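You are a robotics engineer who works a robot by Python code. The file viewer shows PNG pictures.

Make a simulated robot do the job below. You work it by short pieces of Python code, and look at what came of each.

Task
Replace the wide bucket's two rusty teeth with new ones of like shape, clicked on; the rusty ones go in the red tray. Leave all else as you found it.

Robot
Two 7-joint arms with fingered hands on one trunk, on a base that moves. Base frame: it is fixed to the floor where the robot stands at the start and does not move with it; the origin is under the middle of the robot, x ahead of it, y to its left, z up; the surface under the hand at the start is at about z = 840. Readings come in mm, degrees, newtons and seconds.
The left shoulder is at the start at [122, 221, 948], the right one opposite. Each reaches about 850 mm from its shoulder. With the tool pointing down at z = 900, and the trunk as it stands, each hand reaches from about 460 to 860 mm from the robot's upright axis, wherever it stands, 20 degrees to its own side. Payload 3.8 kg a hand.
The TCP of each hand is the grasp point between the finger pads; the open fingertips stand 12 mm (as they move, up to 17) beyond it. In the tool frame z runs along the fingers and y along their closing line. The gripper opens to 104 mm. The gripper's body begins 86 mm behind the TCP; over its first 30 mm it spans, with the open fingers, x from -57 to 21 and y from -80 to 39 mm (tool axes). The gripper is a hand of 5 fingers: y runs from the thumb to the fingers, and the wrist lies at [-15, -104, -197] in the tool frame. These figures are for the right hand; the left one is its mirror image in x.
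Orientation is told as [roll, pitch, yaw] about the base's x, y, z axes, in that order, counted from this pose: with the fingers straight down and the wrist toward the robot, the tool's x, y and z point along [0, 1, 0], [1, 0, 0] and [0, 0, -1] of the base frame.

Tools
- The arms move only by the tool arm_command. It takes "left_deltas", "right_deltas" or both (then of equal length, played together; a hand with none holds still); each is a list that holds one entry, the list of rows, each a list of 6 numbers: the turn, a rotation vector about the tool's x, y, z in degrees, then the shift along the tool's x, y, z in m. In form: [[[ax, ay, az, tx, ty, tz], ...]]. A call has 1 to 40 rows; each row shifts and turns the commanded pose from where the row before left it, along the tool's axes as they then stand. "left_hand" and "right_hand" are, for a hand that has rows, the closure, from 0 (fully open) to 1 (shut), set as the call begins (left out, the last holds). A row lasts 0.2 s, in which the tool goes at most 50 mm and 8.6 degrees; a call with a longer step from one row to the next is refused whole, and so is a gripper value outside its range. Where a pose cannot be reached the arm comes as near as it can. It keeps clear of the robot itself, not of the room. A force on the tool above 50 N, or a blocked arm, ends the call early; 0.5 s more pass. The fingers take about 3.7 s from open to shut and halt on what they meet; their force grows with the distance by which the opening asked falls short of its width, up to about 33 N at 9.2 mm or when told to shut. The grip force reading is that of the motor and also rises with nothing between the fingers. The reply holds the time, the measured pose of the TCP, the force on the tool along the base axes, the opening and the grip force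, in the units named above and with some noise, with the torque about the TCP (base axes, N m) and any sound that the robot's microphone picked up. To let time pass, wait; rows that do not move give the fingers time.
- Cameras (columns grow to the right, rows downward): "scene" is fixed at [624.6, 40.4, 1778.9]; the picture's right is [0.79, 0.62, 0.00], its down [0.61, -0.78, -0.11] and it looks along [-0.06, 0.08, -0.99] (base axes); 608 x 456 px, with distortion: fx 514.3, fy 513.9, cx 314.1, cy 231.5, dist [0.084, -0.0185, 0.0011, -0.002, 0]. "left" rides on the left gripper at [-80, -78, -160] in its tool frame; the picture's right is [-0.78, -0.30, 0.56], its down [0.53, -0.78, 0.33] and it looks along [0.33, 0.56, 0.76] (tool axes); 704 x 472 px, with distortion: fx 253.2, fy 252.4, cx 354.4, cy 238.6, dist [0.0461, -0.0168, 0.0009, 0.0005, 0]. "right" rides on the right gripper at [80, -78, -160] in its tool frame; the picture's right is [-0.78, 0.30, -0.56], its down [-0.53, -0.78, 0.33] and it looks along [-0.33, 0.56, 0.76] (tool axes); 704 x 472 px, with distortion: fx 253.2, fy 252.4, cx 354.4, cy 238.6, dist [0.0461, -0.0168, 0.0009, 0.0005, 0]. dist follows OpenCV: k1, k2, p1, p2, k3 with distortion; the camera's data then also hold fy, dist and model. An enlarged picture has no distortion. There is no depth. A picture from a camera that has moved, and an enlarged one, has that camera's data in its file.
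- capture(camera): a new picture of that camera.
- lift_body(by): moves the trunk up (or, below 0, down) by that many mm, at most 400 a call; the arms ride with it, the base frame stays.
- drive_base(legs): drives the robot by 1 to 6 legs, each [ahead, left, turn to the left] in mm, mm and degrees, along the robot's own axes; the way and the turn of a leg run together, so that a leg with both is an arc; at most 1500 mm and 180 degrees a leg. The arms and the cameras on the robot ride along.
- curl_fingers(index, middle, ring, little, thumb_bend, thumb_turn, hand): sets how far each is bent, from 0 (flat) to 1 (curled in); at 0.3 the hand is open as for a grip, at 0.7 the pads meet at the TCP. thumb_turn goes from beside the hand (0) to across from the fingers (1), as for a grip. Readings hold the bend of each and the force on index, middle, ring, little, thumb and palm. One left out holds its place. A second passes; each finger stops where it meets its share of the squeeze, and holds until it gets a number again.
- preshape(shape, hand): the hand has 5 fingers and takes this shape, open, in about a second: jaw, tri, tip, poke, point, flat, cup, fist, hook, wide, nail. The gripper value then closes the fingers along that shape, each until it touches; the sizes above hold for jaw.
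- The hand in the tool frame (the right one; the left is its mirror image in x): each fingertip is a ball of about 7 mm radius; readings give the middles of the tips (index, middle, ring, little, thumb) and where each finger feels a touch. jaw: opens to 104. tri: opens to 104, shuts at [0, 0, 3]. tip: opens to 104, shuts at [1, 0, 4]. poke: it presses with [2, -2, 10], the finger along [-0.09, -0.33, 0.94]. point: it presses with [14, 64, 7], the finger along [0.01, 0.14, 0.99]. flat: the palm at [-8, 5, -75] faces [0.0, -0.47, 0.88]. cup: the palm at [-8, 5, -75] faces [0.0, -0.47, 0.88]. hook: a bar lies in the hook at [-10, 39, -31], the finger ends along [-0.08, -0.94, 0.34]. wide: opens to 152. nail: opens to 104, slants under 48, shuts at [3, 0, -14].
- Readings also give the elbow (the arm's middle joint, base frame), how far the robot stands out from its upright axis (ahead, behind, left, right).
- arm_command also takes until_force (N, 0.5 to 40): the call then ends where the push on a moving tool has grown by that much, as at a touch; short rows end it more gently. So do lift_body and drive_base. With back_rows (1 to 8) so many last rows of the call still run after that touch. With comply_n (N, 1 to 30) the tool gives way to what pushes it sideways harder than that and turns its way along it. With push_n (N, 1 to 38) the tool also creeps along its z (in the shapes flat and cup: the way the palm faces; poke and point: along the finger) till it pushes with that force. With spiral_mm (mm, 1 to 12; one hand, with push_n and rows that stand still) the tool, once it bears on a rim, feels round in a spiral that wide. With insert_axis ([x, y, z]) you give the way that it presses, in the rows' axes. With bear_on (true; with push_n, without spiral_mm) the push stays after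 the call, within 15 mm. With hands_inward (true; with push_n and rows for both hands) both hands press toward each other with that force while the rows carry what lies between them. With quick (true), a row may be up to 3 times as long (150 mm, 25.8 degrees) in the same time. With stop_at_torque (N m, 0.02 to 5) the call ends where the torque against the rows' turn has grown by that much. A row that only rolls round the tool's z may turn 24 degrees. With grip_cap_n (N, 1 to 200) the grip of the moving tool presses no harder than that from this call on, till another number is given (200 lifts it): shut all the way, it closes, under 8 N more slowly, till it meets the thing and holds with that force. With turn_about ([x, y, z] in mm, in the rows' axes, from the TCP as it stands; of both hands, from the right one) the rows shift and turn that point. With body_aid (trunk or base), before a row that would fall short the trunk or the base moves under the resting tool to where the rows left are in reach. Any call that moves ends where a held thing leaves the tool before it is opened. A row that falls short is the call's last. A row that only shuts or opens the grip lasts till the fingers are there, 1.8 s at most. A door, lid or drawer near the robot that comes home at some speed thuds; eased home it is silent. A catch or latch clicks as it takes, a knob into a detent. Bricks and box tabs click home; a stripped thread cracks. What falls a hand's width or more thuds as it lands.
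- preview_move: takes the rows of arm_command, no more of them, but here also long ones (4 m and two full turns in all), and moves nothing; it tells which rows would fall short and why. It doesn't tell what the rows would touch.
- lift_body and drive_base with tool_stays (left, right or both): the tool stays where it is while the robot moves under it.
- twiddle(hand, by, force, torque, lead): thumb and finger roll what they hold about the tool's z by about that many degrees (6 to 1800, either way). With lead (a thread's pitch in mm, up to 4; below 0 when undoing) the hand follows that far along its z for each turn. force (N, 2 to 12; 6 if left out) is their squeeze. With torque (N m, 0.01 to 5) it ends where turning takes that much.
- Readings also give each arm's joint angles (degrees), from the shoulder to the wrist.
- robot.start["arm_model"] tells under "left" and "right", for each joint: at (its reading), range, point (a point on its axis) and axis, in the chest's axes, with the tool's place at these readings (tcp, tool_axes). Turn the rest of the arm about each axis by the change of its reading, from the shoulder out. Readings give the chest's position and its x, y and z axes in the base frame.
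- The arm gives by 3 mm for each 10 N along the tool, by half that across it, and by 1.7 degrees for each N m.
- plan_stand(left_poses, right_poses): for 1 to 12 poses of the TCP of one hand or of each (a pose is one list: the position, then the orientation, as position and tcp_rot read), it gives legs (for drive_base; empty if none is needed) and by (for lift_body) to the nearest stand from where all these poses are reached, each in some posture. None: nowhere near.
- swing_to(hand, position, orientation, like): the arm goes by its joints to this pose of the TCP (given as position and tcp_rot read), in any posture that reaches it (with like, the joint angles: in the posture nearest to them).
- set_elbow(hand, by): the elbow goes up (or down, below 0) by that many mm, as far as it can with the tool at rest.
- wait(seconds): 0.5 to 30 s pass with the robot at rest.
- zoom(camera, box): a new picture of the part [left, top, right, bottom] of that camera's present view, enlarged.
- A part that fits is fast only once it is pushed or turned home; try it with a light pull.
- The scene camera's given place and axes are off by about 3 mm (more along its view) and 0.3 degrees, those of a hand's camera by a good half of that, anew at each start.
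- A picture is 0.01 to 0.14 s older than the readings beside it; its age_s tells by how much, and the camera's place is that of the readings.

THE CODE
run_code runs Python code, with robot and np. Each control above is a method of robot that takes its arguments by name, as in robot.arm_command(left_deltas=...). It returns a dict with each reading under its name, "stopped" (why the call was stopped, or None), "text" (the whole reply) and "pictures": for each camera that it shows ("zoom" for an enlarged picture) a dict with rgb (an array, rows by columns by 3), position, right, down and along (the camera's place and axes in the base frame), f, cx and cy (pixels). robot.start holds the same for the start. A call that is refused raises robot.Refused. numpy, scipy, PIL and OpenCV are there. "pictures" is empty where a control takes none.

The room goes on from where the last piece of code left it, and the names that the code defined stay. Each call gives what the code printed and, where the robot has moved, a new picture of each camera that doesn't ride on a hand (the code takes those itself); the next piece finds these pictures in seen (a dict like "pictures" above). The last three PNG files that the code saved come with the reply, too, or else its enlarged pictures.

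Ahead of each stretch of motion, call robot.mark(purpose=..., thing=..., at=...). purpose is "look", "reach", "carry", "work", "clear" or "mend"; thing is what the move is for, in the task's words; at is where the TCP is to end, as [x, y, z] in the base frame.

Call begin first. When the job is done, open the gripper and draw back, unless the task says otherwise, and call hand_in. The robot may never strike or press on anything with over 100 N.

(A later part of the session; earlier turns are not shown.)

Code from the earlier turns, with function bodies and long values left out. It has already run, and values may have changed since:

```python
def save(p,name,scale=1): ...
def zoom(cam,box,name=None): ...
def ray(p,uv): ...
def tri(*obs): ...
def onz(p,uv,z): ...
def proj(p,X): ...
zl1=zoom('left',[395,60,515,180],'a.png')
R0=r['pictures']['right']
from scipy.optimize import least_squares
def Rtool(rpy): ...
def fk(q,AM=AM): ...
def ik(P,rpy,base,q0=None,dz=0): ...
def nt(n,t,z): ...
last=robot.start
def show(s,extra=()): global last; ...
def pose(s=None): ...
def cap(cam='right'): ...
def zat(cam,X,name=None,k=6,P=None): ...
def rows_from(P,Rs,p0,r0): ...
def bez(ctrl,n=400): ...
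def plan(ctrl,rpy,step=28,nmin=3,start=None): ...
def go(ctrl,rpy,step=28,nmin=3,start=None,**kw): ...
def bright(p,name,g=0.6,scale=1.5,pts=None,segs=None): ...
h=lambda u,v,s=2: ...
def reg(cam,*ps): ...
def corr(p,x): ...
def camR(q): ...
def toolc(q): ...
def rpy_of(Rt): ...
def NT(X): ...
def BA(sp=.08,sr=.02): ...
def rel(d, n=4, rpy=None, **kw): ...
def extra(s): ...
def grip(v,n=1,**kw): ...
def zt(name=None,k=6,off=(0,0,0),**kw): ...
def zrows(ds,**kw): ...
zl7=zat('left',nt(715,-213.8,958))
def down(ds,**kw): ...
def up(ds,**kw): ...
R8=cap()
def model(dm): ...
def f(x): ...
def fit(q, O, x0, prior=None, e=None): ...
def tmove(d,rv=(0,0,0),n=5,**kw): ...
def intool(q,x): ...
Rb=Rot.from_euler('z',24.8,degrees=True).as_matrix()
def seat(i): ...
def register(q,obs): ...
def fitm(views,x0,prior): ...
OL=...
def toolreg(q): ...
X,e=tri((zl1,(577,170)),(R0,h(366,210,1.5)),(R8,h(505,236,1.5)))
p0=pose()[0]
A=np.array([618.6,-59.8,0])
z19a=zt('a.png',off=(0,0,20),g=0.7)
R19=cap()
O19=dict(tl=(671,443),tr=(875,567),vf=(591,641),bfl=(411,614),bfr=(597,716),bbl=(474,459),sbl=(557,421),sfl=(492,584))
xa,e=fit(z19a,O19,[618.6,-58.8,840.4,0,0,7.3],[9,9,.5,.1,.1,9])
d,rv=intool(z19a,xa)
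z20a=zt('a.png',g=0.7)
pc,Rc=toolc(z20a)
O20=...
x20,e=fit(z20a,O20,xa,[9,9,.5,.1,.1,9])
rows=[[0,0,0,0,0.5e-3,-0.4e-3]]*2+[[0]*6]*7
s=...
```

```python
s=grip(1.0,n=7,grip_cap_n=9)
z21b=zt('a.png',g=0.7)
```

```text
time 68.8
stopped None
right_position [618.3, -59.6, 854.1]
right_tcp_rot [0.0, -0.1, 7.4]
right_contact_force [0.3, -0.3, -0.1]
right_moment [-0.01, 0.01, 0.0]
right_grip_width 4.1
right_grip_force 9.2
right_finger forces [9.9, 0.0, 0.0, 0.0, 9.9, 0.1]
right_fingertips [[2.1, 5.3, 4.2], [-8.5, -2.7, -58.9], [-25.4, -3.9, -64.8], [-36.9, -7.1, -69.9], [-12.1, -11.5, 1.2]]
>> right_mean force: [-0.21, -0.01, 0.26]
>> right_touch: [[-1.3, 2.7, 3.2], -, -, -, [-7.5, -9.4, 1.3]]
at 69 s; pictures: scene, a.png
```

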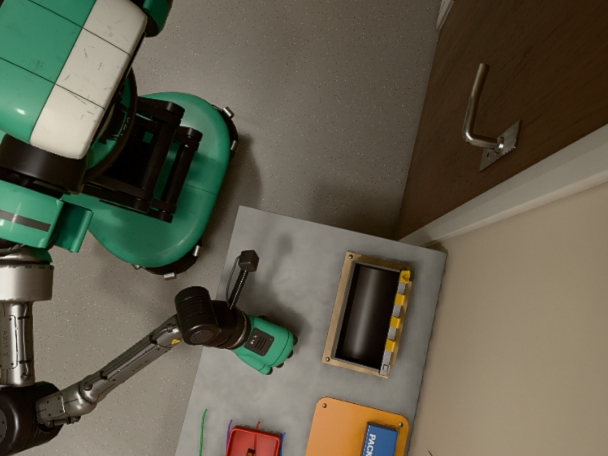

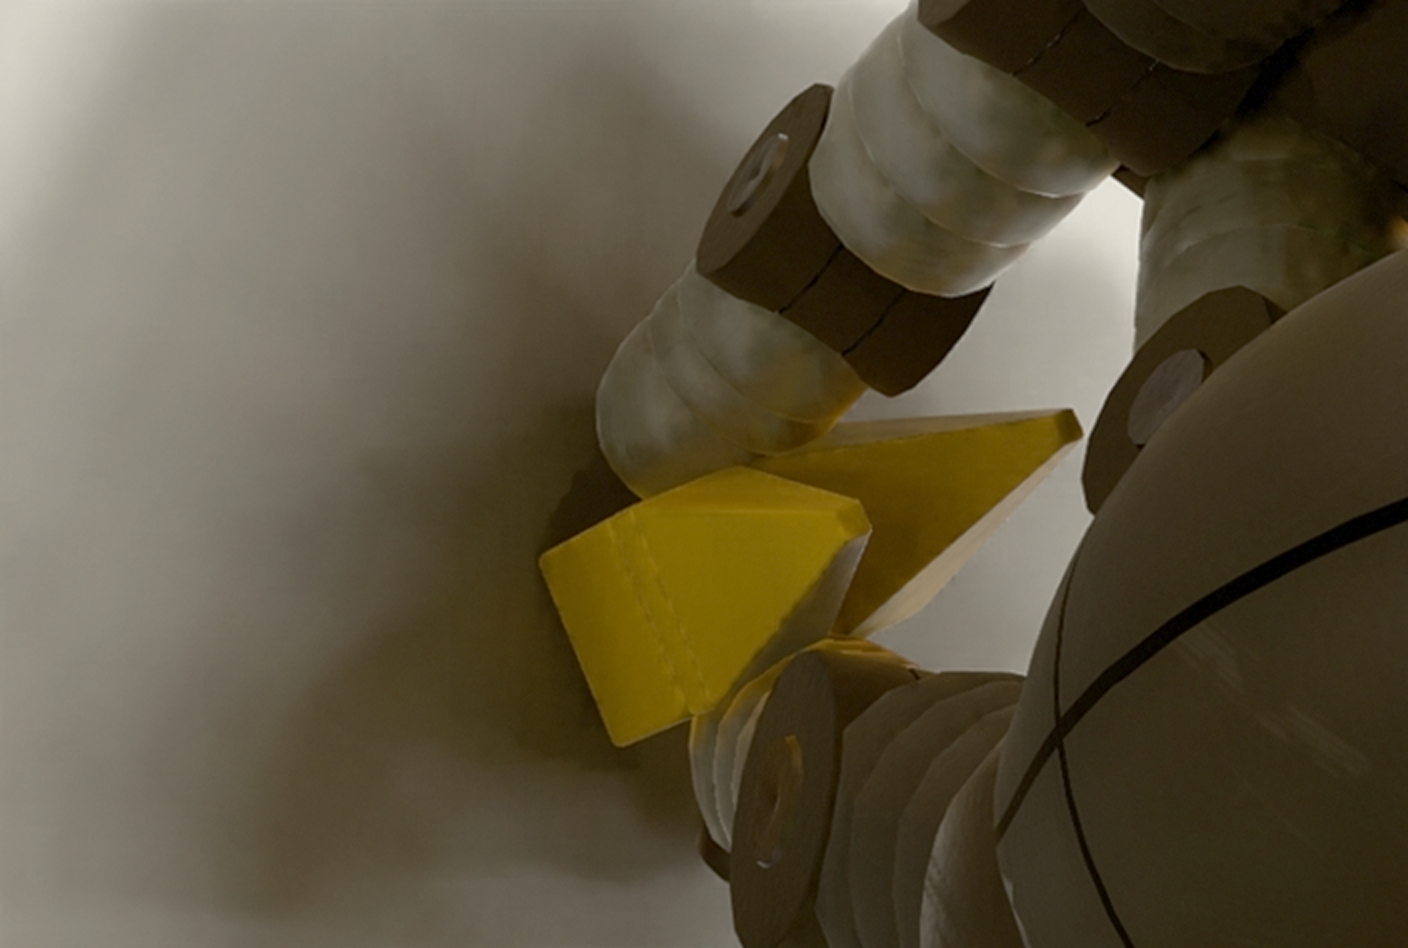

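```python
O21=dict(tl=(853,518),tr=(1068,426),bfl=(617,749),bbl=(538,559),sbl=(637,505),gbl=(613,517),gfl=(692,717),sfl=(714,708))
for pr in ([9,9,.5,9,9,90],None):
    x21,e=fit(z21b,O21,x20+[0,0,0,0,0,45],pr);print(x21,e,intool(z21b,x21))
print(last['right_bend'])
robot.mark(purpose='mend',thing='new twin-point tooth',at=list(pose()[0]))
s=grip(0.69)
z22a=zt('a.png',g=0.7)
```

```text
[616.08 -66.84 840.85  -1.71   5.03  52.73] 0.9426198748773298 (array([-6.34, -2.27, 11.86]), array([  4.14,  -3.58, -45.55]))
[615.6  -66.39 841.97  -2.08   5.02  52.72] 0.8317337775469187 (array([-5.83, -2.7 , 10.73]), array([  3.99,  -3.92, -45.56]))
[0.7, 1.0, 1.0, 1.0, 0.66, 1.0]
time 70.5
stopped None
right_position [618.3, -59.5, 854.1]
right_tcp_rot [0.0, -0.1, 7.4]
right_contact_force [-0.1, 0.4, -0.3]
right_moment [0.01, -0.04, -0.01]
right_grip_width 29.8
right_grip_force 0.1
right_finger forces [0.0, 0.0, 0.0, 0.0, 0.0, 0.0]
right_fingertips [[0.1, 23.2, 4.6], [-9.1, -3.8, -48.1], [-24.8, -5.6, -58.0], [-36.0, -8.3, -63.2], [-0.8, -25.0, 3.0]]
>> right_mean force: [-0.1, 0.04, 0.07]
at 71 s; pictures: scene, a.png
```

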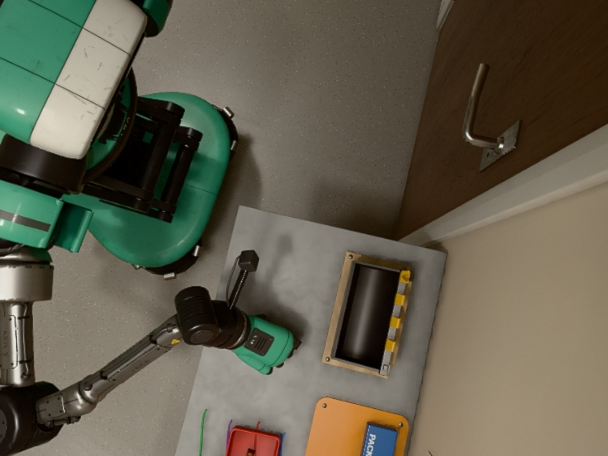

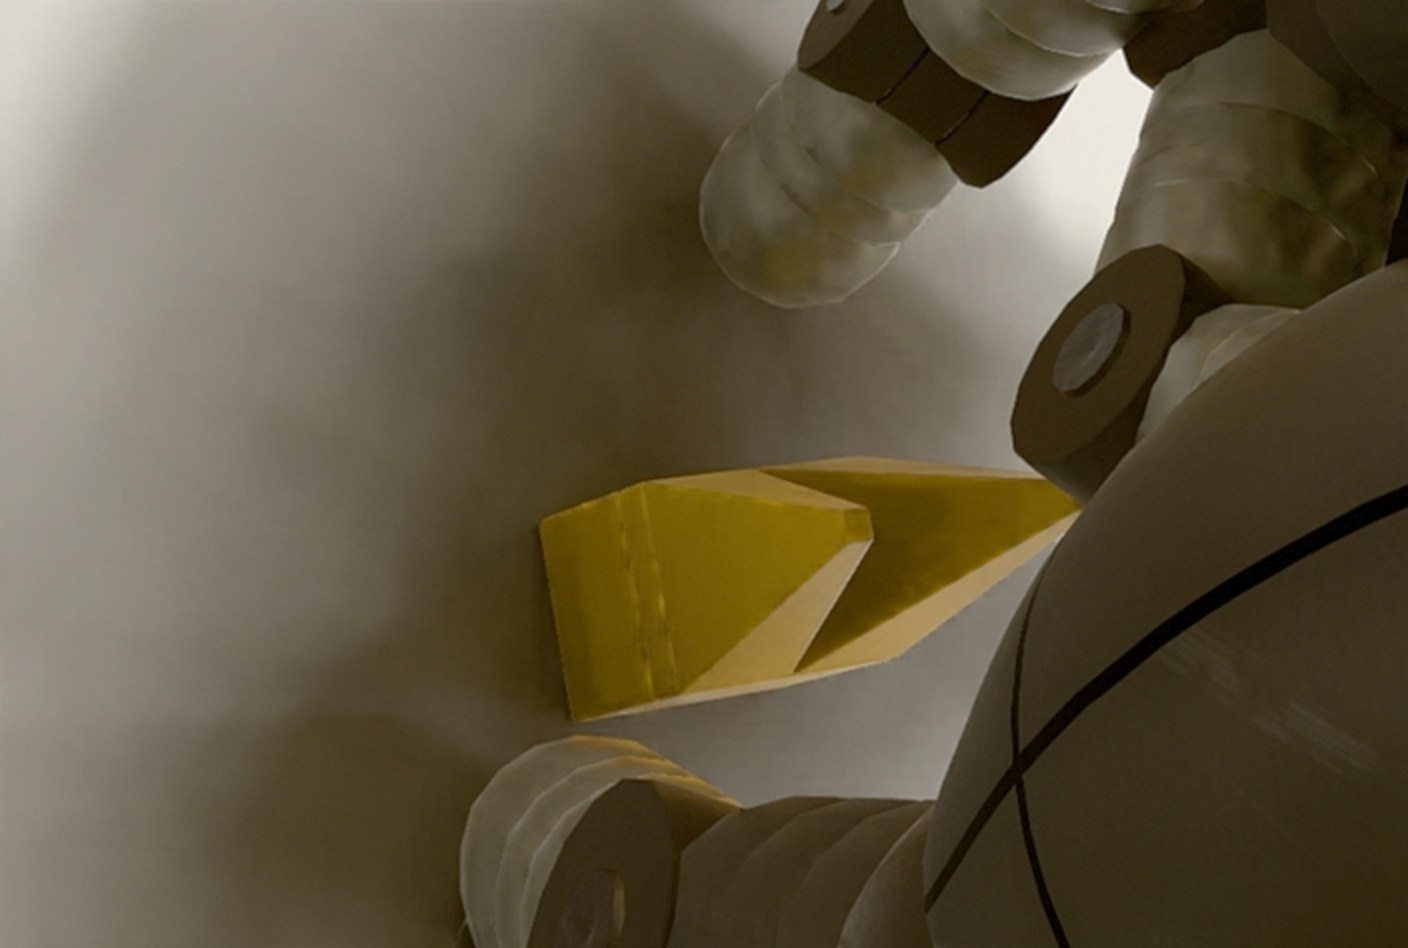

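```python
O22=dict(tl=(857,524),bfl=(573,722),bbl=(539,523),sbl=(645,481),gbl=(618,491),gfl=(653,704),sfl=(680,696),vf=(793,673),vb=(755,469),sfr=(892,658),sbr=(857,456))
print(fit(z22a,O22,x20+[0,0,0,0,0,30]))
x22,e=fit(z22a,O22,x20+[0,0,0,0,0,30],[9,9,.5,.1,.1,90]);d,rv=intool(z22a,x22);print(x22,e,d,rv)
assert e<1.5
p0,r0=pose();Xt=p0+r0@d;yaw=last['right_tcp_rot'][2]-rv[2]+2
tgt=Xt-Rtool([0,0,yaw])@np.array([0.3,0.0,12.6]);print(tgt,yaw)
rows,P=plan([tgt],[0,0,yaw]);pv=robot.preview_move(right_deltas=[rows])['text'];print(pv)
assert 'every row is in reach' in pv
robot.mark(purpose='mend',thing='new twin-point tooth',at=list(tgt))
s=go([tgt],[0,0,yaw]);print(s['right_joint angles'],s['right_elbow'])
z23a=zt('a.png',g=0.7)
```

```text
(array([615.73, -65.67, 840.33,  -0.19,   0.05,  41.06]), 0.8999188383085499)
[615.72 -65.65 840.33  -0.07   0.03  41.07] 0.9184468150434572 [-5.23 -2.4  12.38] [  0.07  -0.05 -33.85]
[616.82 -65.21 854.32] 43.249376278541064
every row is in reach
right fingertips at the last pose, as now bent (base frame): [[634.0, -51.0, 850.0], [621.0, -76.0, 902.0], [630.0, -89.0, 911.0], [636.0, -98.0, 917.0], [601.0, -84.0, 851.0]]
time 72.5
stopped None
right_position [617.4, -67.0, 854.1]
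right_tcp_rot [0.0, 0.0, 43.0]
right_contact_force [-0.3, 0.1, -0.2]
right_moment [0.0, -0.01, 0.01]
right_grip_width 29.7
right_grip_force 0.1
right_finger forces [0.0, 0.1, 0.0, 0.0, 0.1, 0.0]
right_fingertips [[0.1, 23.2, 4.6], [-9.3, -3.5, -46.7], [-24.6, -6.2, -55.1], [-35.9, -9.0, -62.0], [-0.8, -25.0, 3.0]]
[108.8, 78.8, -67.1, 117.0, 87.7, -71.1, 16.2] [367.0, -400.0, 952.6]
at 73 s; pictures: scene, a.png
```

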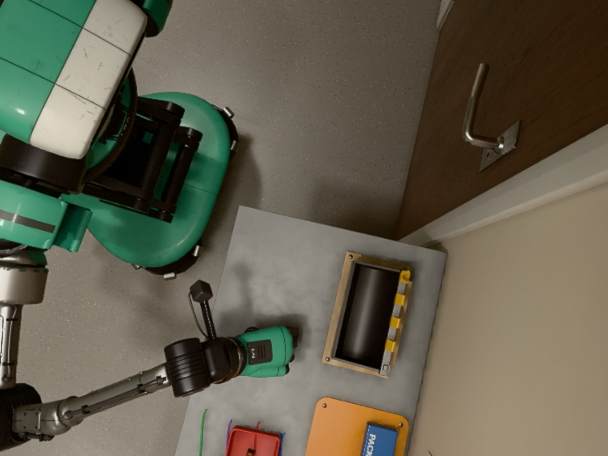

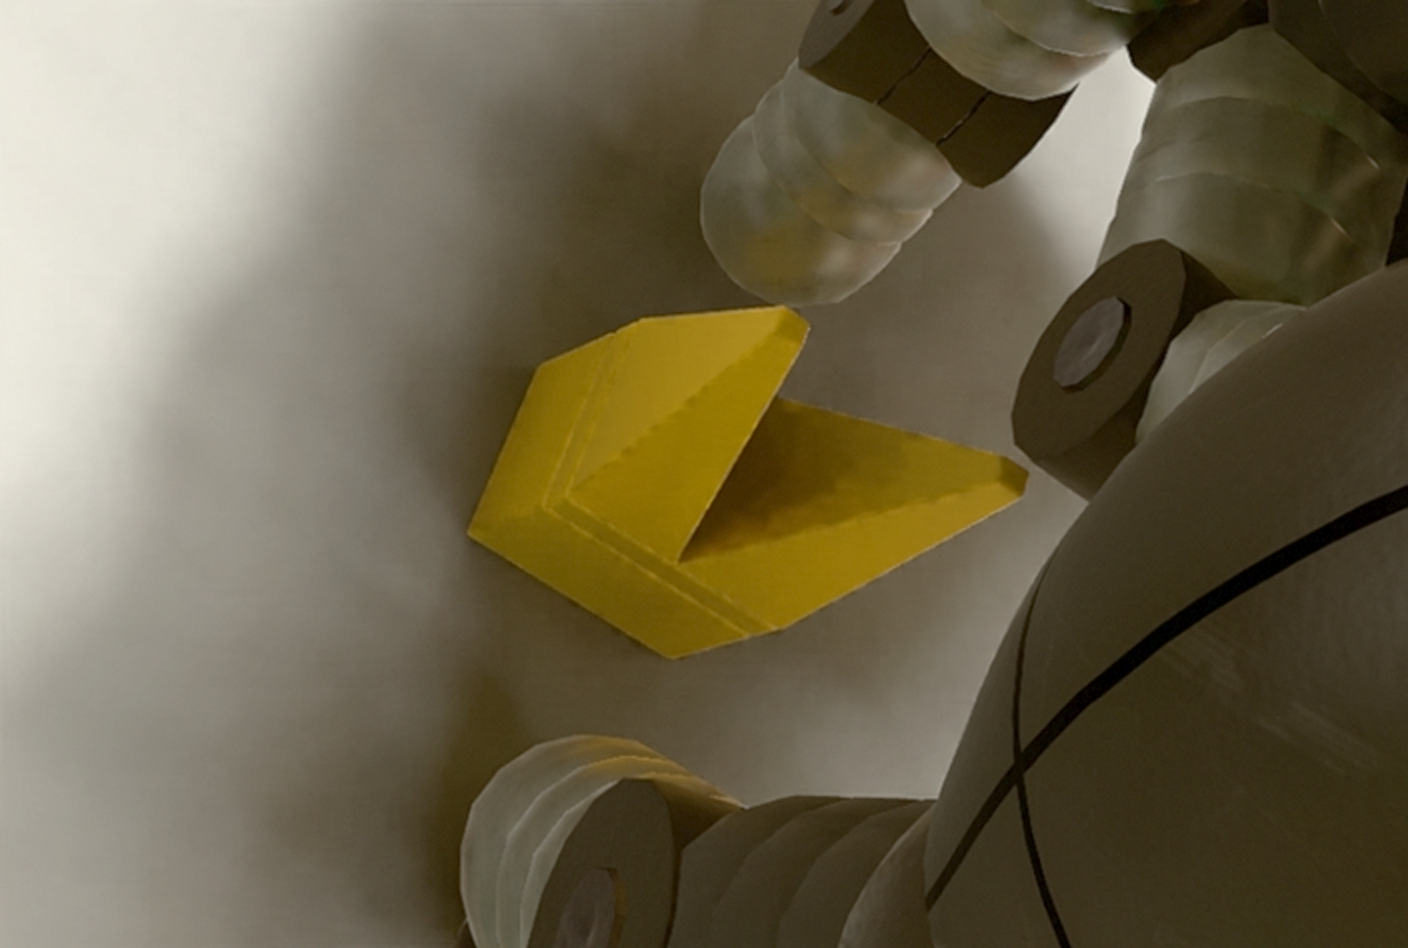

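```python
O23=dict(tl=(792,325),tr=(1011,476),vf=(678,563),bfl=(467,535),bfr=(671,660),bbl=(537,366),sbl=(639,319),sfl=(567,497),sfr=(781,630),gfr=(751,638),gbl=(613,333),gfl=(544,507))
x23,e=fit(z23a,O23,x22,[9,9,.5,.1,.1,9]);print(e,intool(z23a,x23))
s=grip(1.0,grip_cap_n=5)
z24a=zt('a.png',g=0.7)
```

```text
0.6782804606155922 (array([ 0.86,  1.37, 12.97]), array([ 0.01, -0.21,  1.52]))
time 74.0
stopped None
right_position [617.6, -67.0, 854.6]
right_tcp_rot [0.2, 0.0, 42.9]
right_contact_force [0.0, 0.7, -0.2]
right_moment [-0.01, 0.01, 0.02]
right_grip_width 3.6
right_grip_force 5.0
right_finger forces [6.4, 0.0, 0.1, 0.0, 6.2, 0.1]
right_fingertips [[1.4, 10.6, 5.1], [-9.4, -2.7, -51.5], [-25.1, -6.4, -60.0], [-35.5, -7.7, -65.9], [-0.1, -11.9, 3.3]]
>> right_mean force: [-0.02, 0.17, 0.23]
>> right_touch: [[1.0, 7.1, 5.2], -, -, -, [-0.1, -6.4, 4.2]]
at 74 s; pictures: scene, a.png
```

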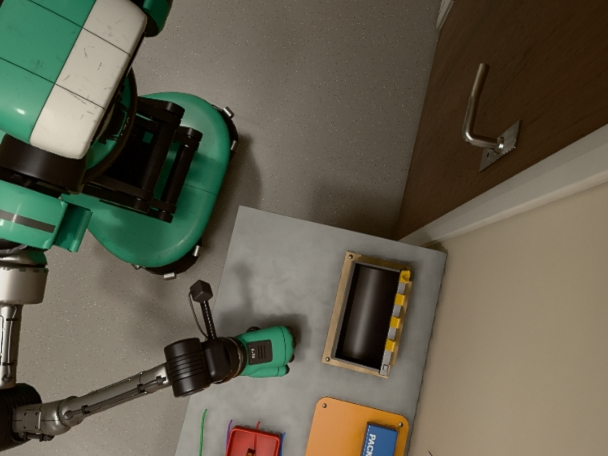

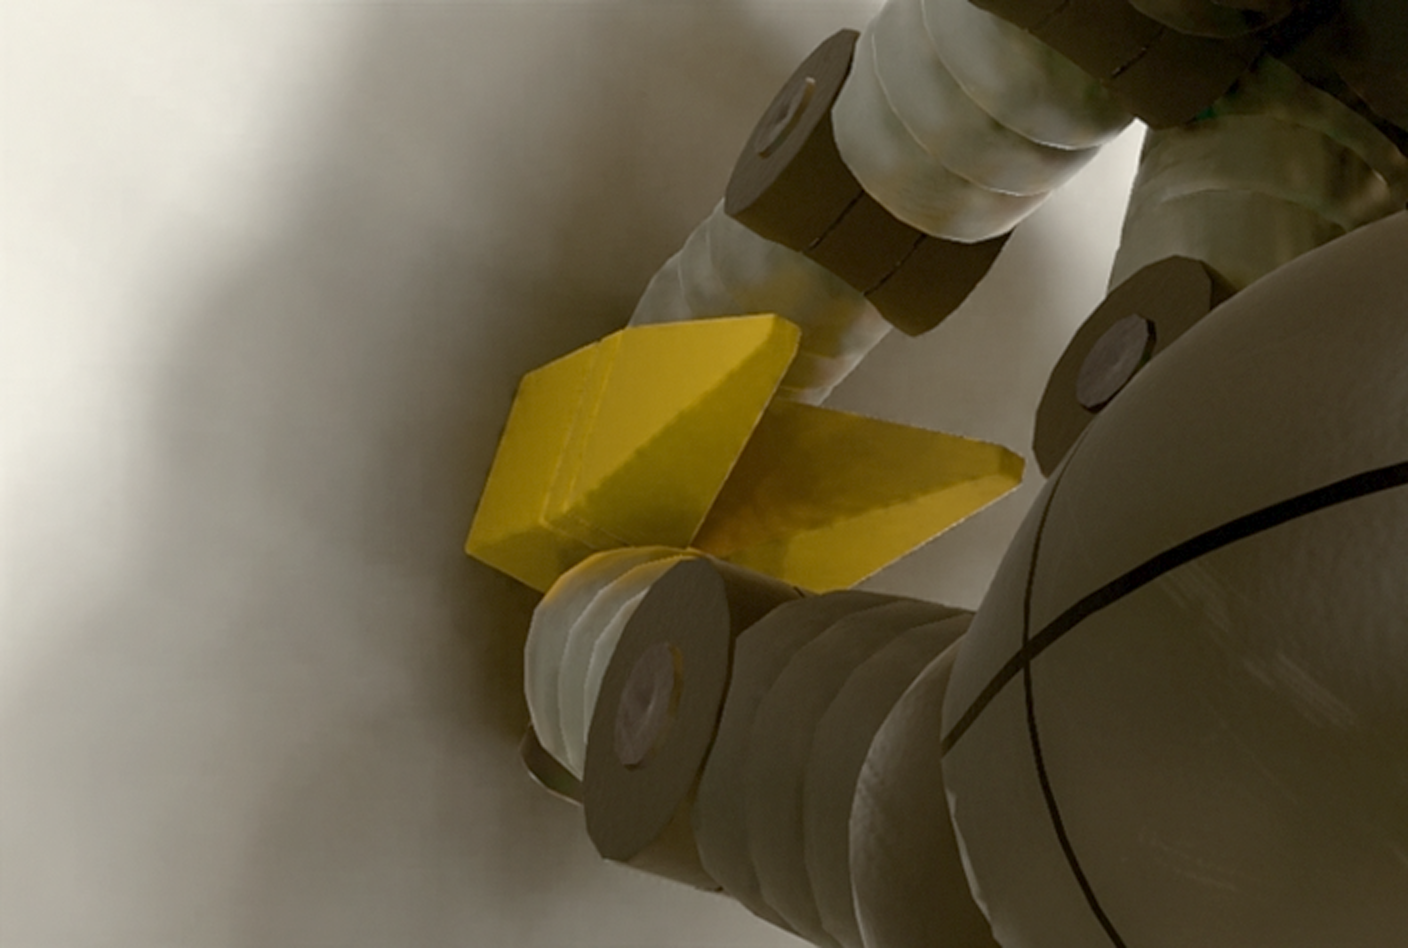

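```python
robot.mark(purpose='carry',thing='new twin-point tooth',at=list(nt(717,-323,959)))
s=up([1,2,3,4,4,4,3])
z25a=zt('b.png',g=0.7)
ft=s['right_fingertips']
if abs(ft[0][0]-ft[4][0])<3.2 and s['right_finger forces'][0]>3:
    ctrl=[nt(538,-321,945),nt(610,-322,990),nt(710,-322.5,1008),nt(716.6,-322.6,973)]
    rows,P=plan(ctrl,[0,0,24],step=24);print(np.array([NT(x) for x in P]))
    s=go(ctrl,[0,0,24],step=24);extra(s)
    z26a=zt('a.png',off=(8,0,3));print(NT(toolc(z26a)[0]),NT(pose()[0]))
```

```text
time 75.8
stopped None
right_position [617.4, -65.9, 875.0]
right_tcp_rot [0.2, 0.1, 42.9]
right_contact_force [0.3, -0.1, -0.5]
right_moment [0.01, -0.01, 0.0]
right_grip_width 3.5
right_grip_force 4.0
right_finger forces [6.5, 0.0, 0.0, 0.0, 6.3, 0.1]
right_fingertips [[0.4, 11.5, 4.7], [-8.6, -3.0, -57.0], [-24.7, -5.2, -64.5], [-37.0, -5.8, -68.7], [-0.1, -11.9, 3.3]]
>> right_touch: [[1.4, 6.9, 5.4], -, -, -, [0.7, -6.2, 4.0]]
[[ 532.33 -320.68  881.04]
 [ 535.05 -320.78  897.47]
 [ 542.46 -320.95  921.19]
 [ 558.59 -321.22  947.24]
 [ 585.08 -321.56  968.77]
 [ 617.35 -321.88  983.38]
 [ 650.16 -322.14  993.3 ]
 [ 680.61 -322.34  997.15]
 [ 704.52 -322.5   991.44]
 [ 714.95 -322.58  978.84]
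 [ 716.6  -322.6   973.  ]]
time 78.7
stopped None
right_position [786.6, 10.6, 974.4]
right_tcp_rot [-0.1, -0.1, 23.9]
right_contact_force [-0.3, 1.0, -0.2]
right_moment [-0.01, 0.0, -0.01]
right_grip_width 1.1
right_grip_force 5.1
right_finger forces [6.3, 0.1, 0.0, 0.1, 6.2, 0.0]
right_fingertips [[1.1, 11.0, 4.7], [-8.6, -3.0, -57.0], [-24.7, -5.2, -64.5], [-37.0, -5.8, -68.7], [2.2, -11.9, 4.2]]
>> right_touch: [[0.4, 7.6, 5.2], -, -, -, [0.6, -7.6, 4.1]]
[ 716.34 -320.91  973.95] [ 717.38 -322.82  974.4 ]
at 79 s; pictures: scene, b.png, a.png
```

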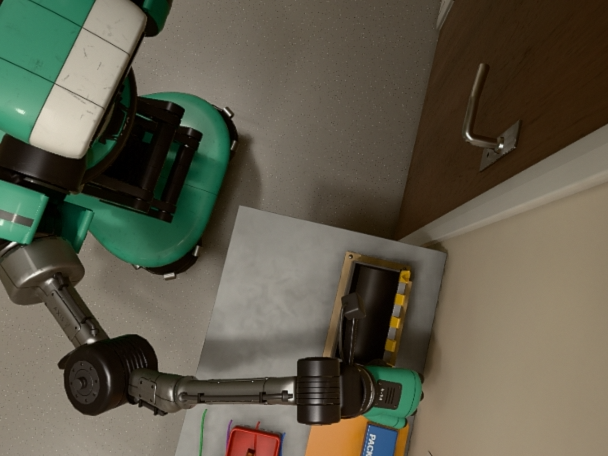

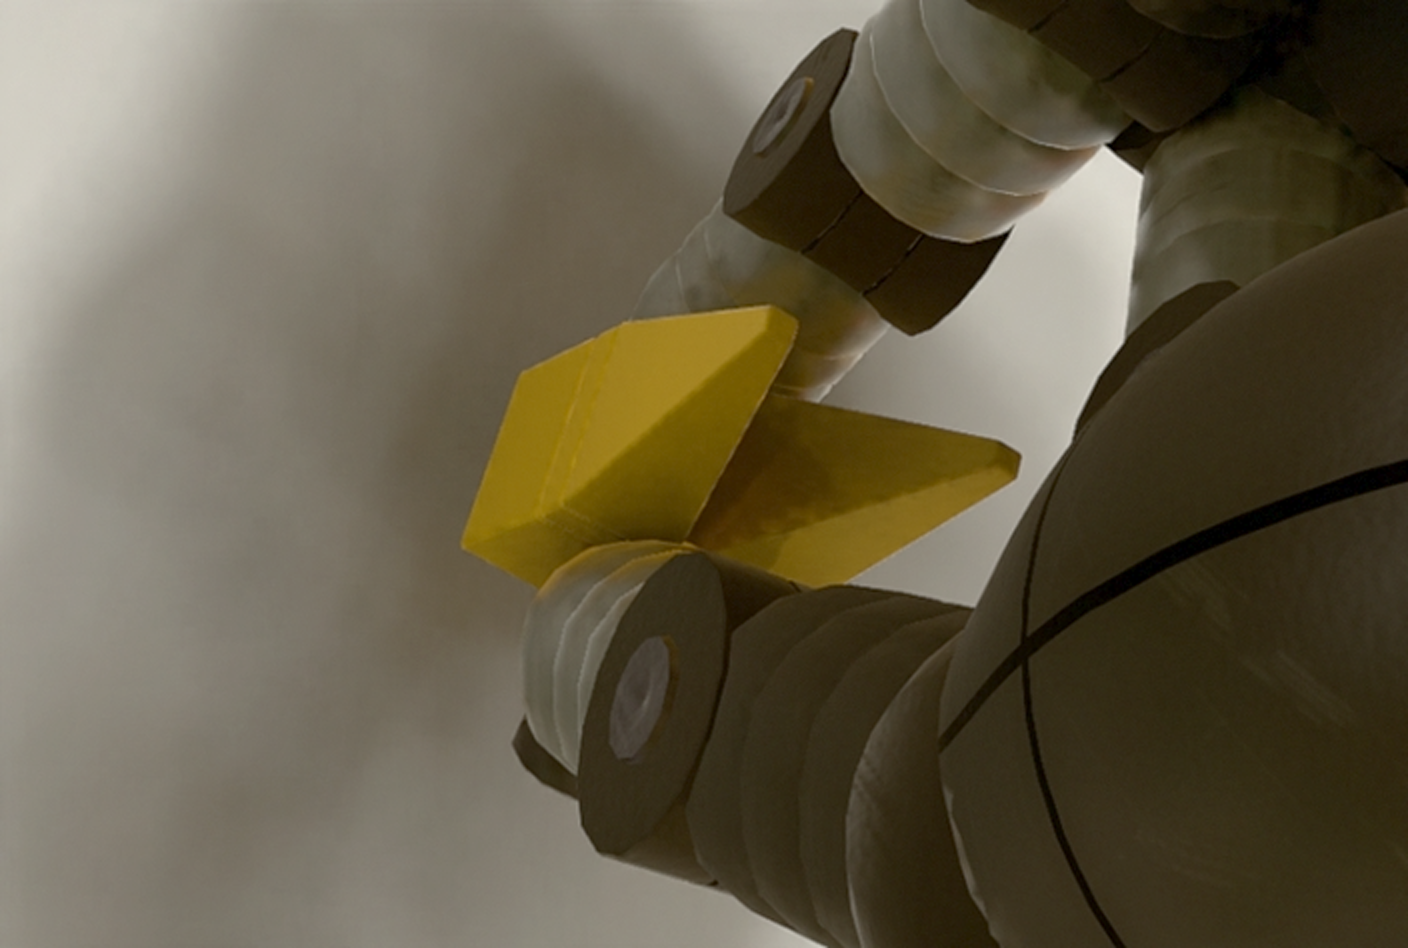

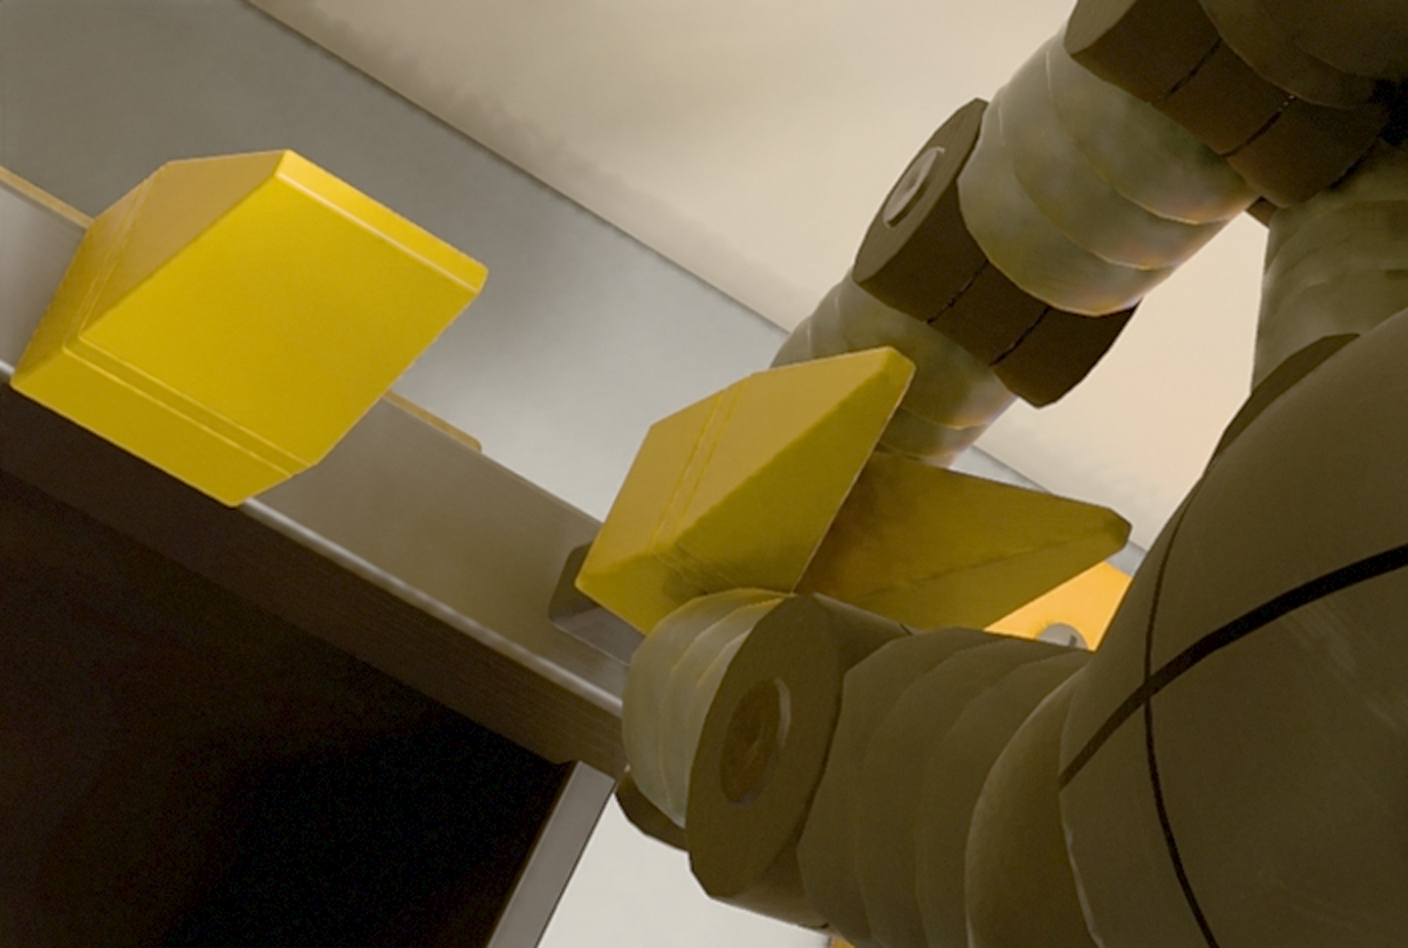

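```python
O26n=dict(rbl=(287,148),rfl=(277,176),rbr=(489,268),rfr=(480,293),sbl=(166,161),sfl=(80,338),sfr=(316,465),gfl=(64,348),gfr=(295,477),bbl=(94,220),bfl=(8,384),bfr=(234,507))
O26=dict(tl=(897,366),tr=(1115,530),bfl=(574,586),bbl=(652,424),sbl=(749,375),gbl=(723,388),sfl=(670,542),gfl=(648,552))
q26=register(z26a,{4:O26n});p_,R_=toolreg(q26);print(NT(p_),R_.T@(seat(5)-p_))
zt_=p_[2]-12.9
for pr in ([99]*6,[99,99,.3,99,99,99]):
    x_,e=fitm([(q26,O26)],np.r_[seat(5)[:2],zt_,0,0,0],pr);print(Rb.T@(x_[:3]-seat(5)),x_[3:],e,R_.T@(x_[:3]-p_))
```

```text
reg [1.26 0.32 1.39 0.   0.   0.04] 0.6523114808731216
[ 717.2  -322.52  973.48] [ 1.03  0.97 28.48]
[-0.1   0.12 14.13] [-1.09  1.11 -5.86] 0.6003141895413108 [ 1.16  0.88 14.35]
[-0.66  0.62 15.39] [-1.38  0.89 -5.9 ] 0.702472718496755 [ 1.65  0.32 13.08]
at 79 s; pictures: none, as the robot has not moved
```

```python
robot.mark(purpose='work',thing='new twin-point tooth',at=list(nt(717.5,-323,958)))
rows=[[-1.0/4,1.2/4,-5.3/4,-0.4e-3/4,0.4e-3/4,1.2e-3]]*4+[[0,0,0,0,0,1.3e-3]]*9
s=robot.arm_command(right_deltas=[rows],turn_about=[1.5,0.5,13.3],until_force=3);show(s);extra(s)
z27a=zt('a.png',off=(8,0,3));print(NT(toolc(z27a)[0]),NT(pose()[0]))
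```

```text
time 81.1
stopped stopped in row 10 (right hand): the force on the tool changed by as much as was asked; the commanded pose now lies on the row's line, as far along as the tool got
right_position [786.0, 10.3, 964.4]
right_tcp_rot [1.1, -0.8, 29.2]
right_contact_force [-0.6, -1.0, -1.4]
right_moment [-0.02, 0.0, 0.0]
right_grip_width 0.9
right_grip_force 4.7
right_finger forces [6.1, 0.1, 0.0, 0.0, 6.6, 0.1]
right_fingertips [[1.1, 11.0, 4.7], [-8.6, -3.0, -57.0], [-24.7, -5.2, -64.5], [-37.0, -5.8, -68.7], [0.1, -11.9, 4.4]]
>> right_touch: [[0.7, 6.0, 5.0], -, -, -, [0.4, -6.6, 4.6]]
>> stopped in row 10 (right hand): the force on the tool changed by as much as was asked; the commanded pose now lies on the row's line, as far along as the tool got
[ 716.28 -323.21  965.51] [ 716.71 -322.84  964.4 ]
at 81 s; pictures: scene, a.png
```

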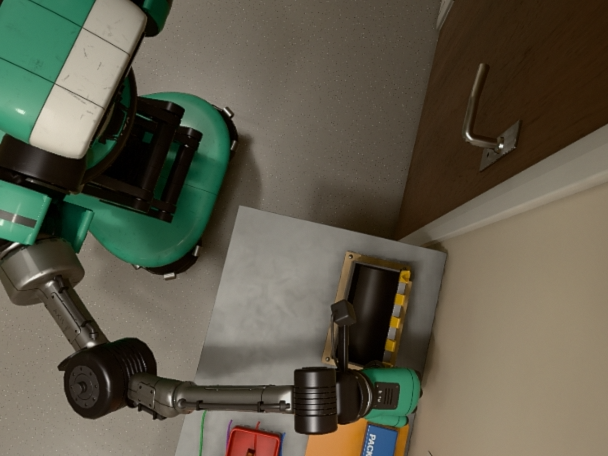

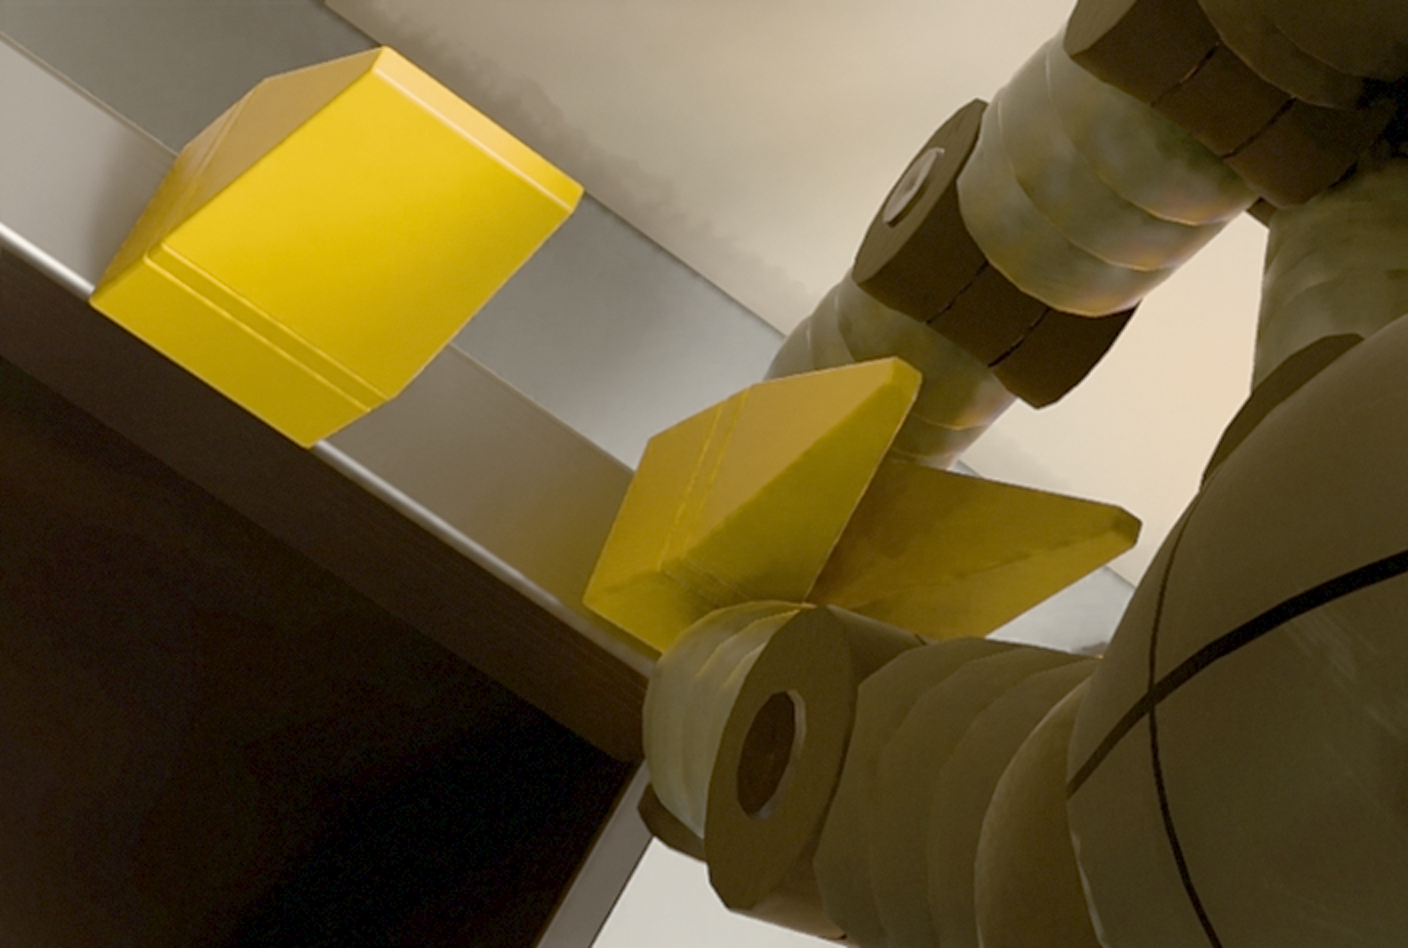

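```python
O27n=dict(rbl=(385,44),rfl=(372,69),rbr=(585,188),rfr=(572,214),sbl=(267,77),sfl=(164,245),sfr=(390,399),gfl=(146,256),gfr=(369,410),bbl=(182,148),bfl=(88,301),bfr=(308,449))
O27=dict(tl=(904,376),tr=(1125,529),bfl=(582,602),bbl=(649,438),sbl=(750,386),gbl=(723,401),sfl=(683,559),gfl=(660,570))
q27=register(z27a,{4:O27n});p_,R_=toolreg(q27);print(NT(p_),R_.T@(seat(5)-p_))
for pr in ([99]*6,[99,99,.3,99,99,99]):
    x_,e=fitm([(q27,O27)],np.r_[seat(5)[:2],p_[2]-13.1,0,0,0],pr);print(Rb.T@(x_[:3]-seat(5)),x_[3:],e,R_.T@(x_[:3]-p_))
# peg size from the earlier left picture
ql7=dict(zl7);reg('left',ql7);ql7=register(ql7,OL)
def fpeg(x):
    w,d,H=x;pts={(-1,1,0):(483,276),(1,1,0):(460,267),(-1,-1,0):(532,234),(1,-1,1):(513,182),(-1,-1,1):(538,191),(1,1,1):(464,222)}
    return np.concatenate([proj(ql7,seat(2)+Rb@np.array([k[0]*d/2,k[1]*w/2,k[2]*H]))[0]-h(*uv,1.5) for k,uv in pts.items()])
s_=least_squares(fpeg,[9,4,7]);print(s_.x,s_.fun)
```

```text
reg [-1.14 -0.74  1.56  0.02 -0.01  0.01] 0.8790549756662613
[ 717.38 -322.27  963.96] [ 0.33  0.63 18.98]
[ 0.3  -0.32  3.54] [0.43 1.51 2.55] 0.6657384535419377 [ 0.05  0.95 15.44]
[-0.67  0.36  5.56] [-0.06  1.16  2.47] 0.8868634958562943 [ 0.85  0.07 13.42]
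reg [-0.1  -0.64  0.47 -0.02 -0.07  0.03] 0.7602846322261788
[8.47 4.96 8.42] [ 1.05  0.24  0.38  1.39  0.38  1.45 -0.05  0.31 -0.09 -1.15  0.43  0.89]
at 81 s; pictures: none, as the robot has not moved
```

```python
rows=[[-0.3,0,0.7,0,0,1.1e-3]]*3+[[0,0,0,0,0,1.0e-3]]*3
s=robot.arm_command(right_deltas=[rows],turn_about=[0.8,0.3,13.4],until_force=4.5);show(s);extra(s)
z28a=zt('a.png',off=(8,0,3));print(NT(toolc(z28a)[0]),NT(pose()[0]))
```

```text
time 82.5
stopped None
right_position [786.0, 10.9, 961.3]
right_tcp_rot [1.2, -1.9, 27.5]
right_contact_force [1.0, 0.4, 1.8]
right_moment [0.02, 0.01, -0.02]
right_grip_width 1.2
right_grip_force 4.6
right_finger forces [7.3, 0.1, 0.0, 0.1, 6.2, 0.0]
right_fingertips [[1.1, 11.0, 4.7], [-8.6, -3.0, -57.0], [-24.7, -5.2, -64.5], [-37.0, -5.8, -68.7], [0.1, -11.9, 4.4]]
>> right_touch: [[1.0, 7.4, 5.4], -, -, -, [0.4, -5.7, 3.9]]
[ 716.67 -321.89  959.57] [ 716.96 -322.3   961.3 ]
at 82 s; pictures: scene, a.png
```

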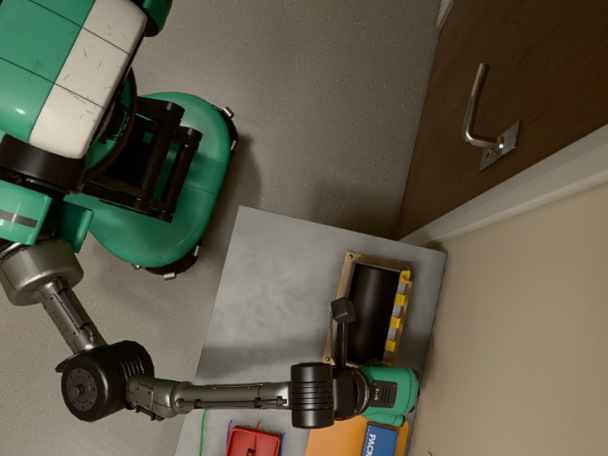

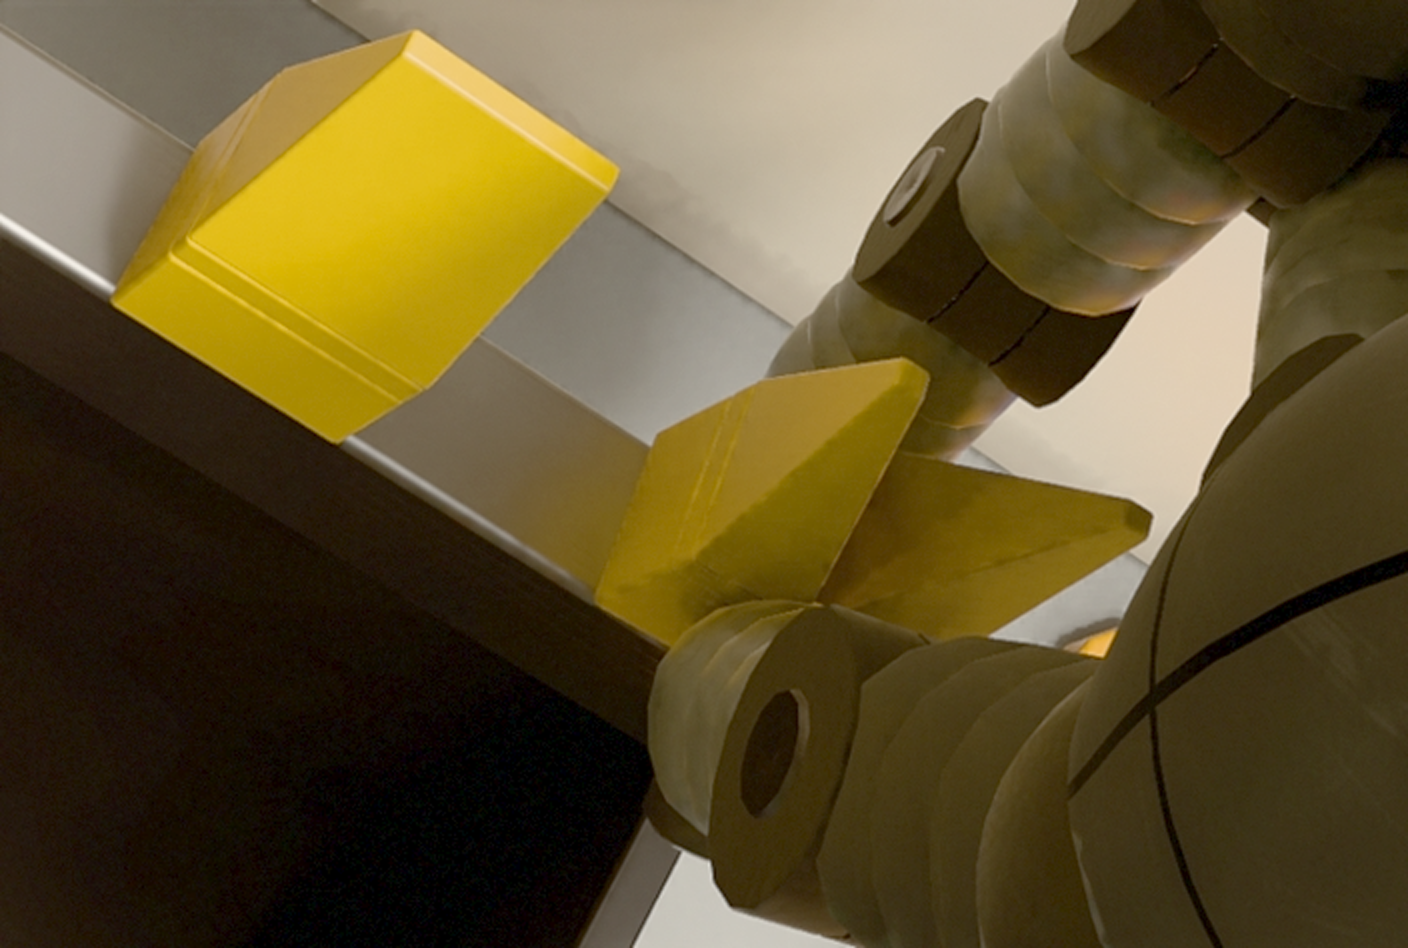

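```python
s=down([0,0]+[0.7]*8,until_force=13,grip_cap_n=14,right_hand=1.0)
z29a=zt('a.png',off=(8,0,3));print(NT(toolc(z29a)[0]),NT(pose()[0]))
```

```text
time 84.6
stopped None
right_position [785.2, 9.9, 957.7]
right_tcp_rot [1.2, -2.1, 27.4]
right_contact_force [1.8, -1.2, 6.5]
right_moment [-0.02, -0.02, -0.01]
right_grip_width 2.3
right_grip_force 13.9
right_finger forces [17.1, 0.0, 0.0, 0.0, 15.7, 0.1]
right_fingertips [[1.3, 9.5, 5.1], [-8.0, -2.6, -58.5], [-24.1, -5.0, -65.1], [-37.4, -5.2, -70.3], [0.0, -10.5, 3.4]]
>> right_touch: [[1.5, 6.3, 5.3], -, -, -, [-0.6, -5.7, 4.1]]
>> heard: snap
[ 715.49 -322.41  957.38] [ 715.82 -322.87  957.7 ]
at 85 s; pictures: scene, a.png
```

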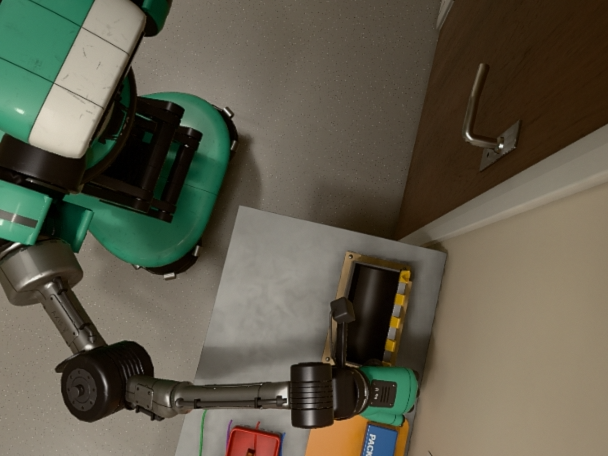

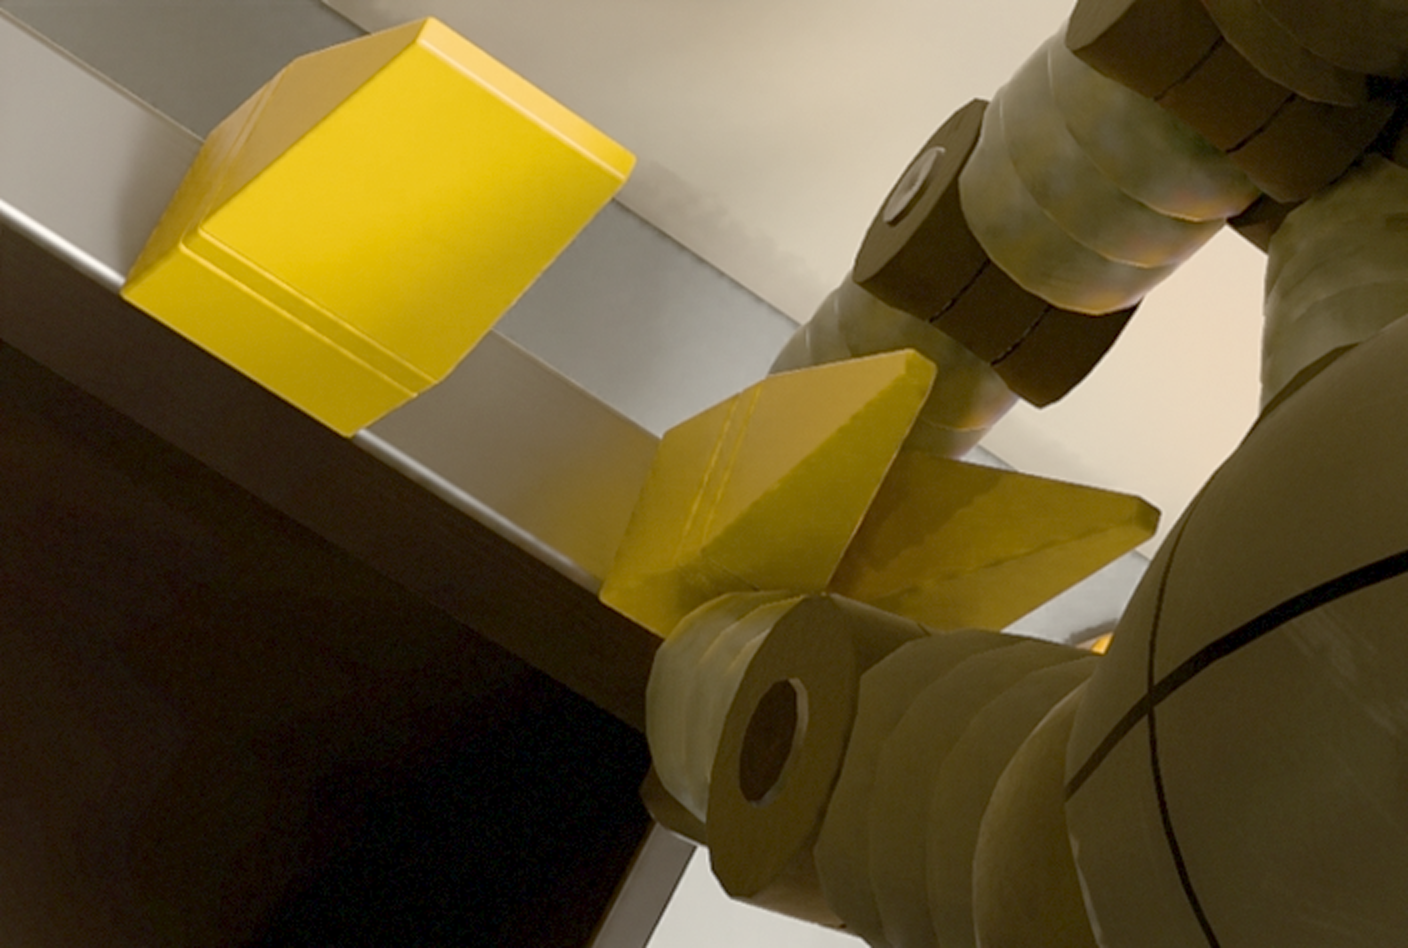

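```python
s=up([1.5,1.5,1.3,1.0,0.7,0,0])
z30a=zt('a.png',off=(8,0,3))
```

```text
time 86.1
stopped None
right_position [784.1, 10.1, 959.9]
right_tcp_rot [1.1, -1.8, 27.4]
right_contact_force [1.1, 0.7, -0.8]
right_moment [0.01, -0.02, 0.04]
right_grip_width 2.2
right_grip_force 13.9
right_finger forces [16.4, 0.0, 0.0, 0.1, 14.9, 0.1]
right_fingertips [[1.3, 9.5, 5.1], [-8.0, -2.6, -58.5], [-24.1, -5.0, -65.1], [-37.4, -5.2, -70.3], [0.0, -10.5, 3.4]]
>> right_mean force: [1.78, 0.41, -0.19]
>> right_touch: [[1.1, 6.5, 4.4], -, -, -, [-0.6, -5.9, 3.6]]
at 86 s; pictures: scene, a.png
```

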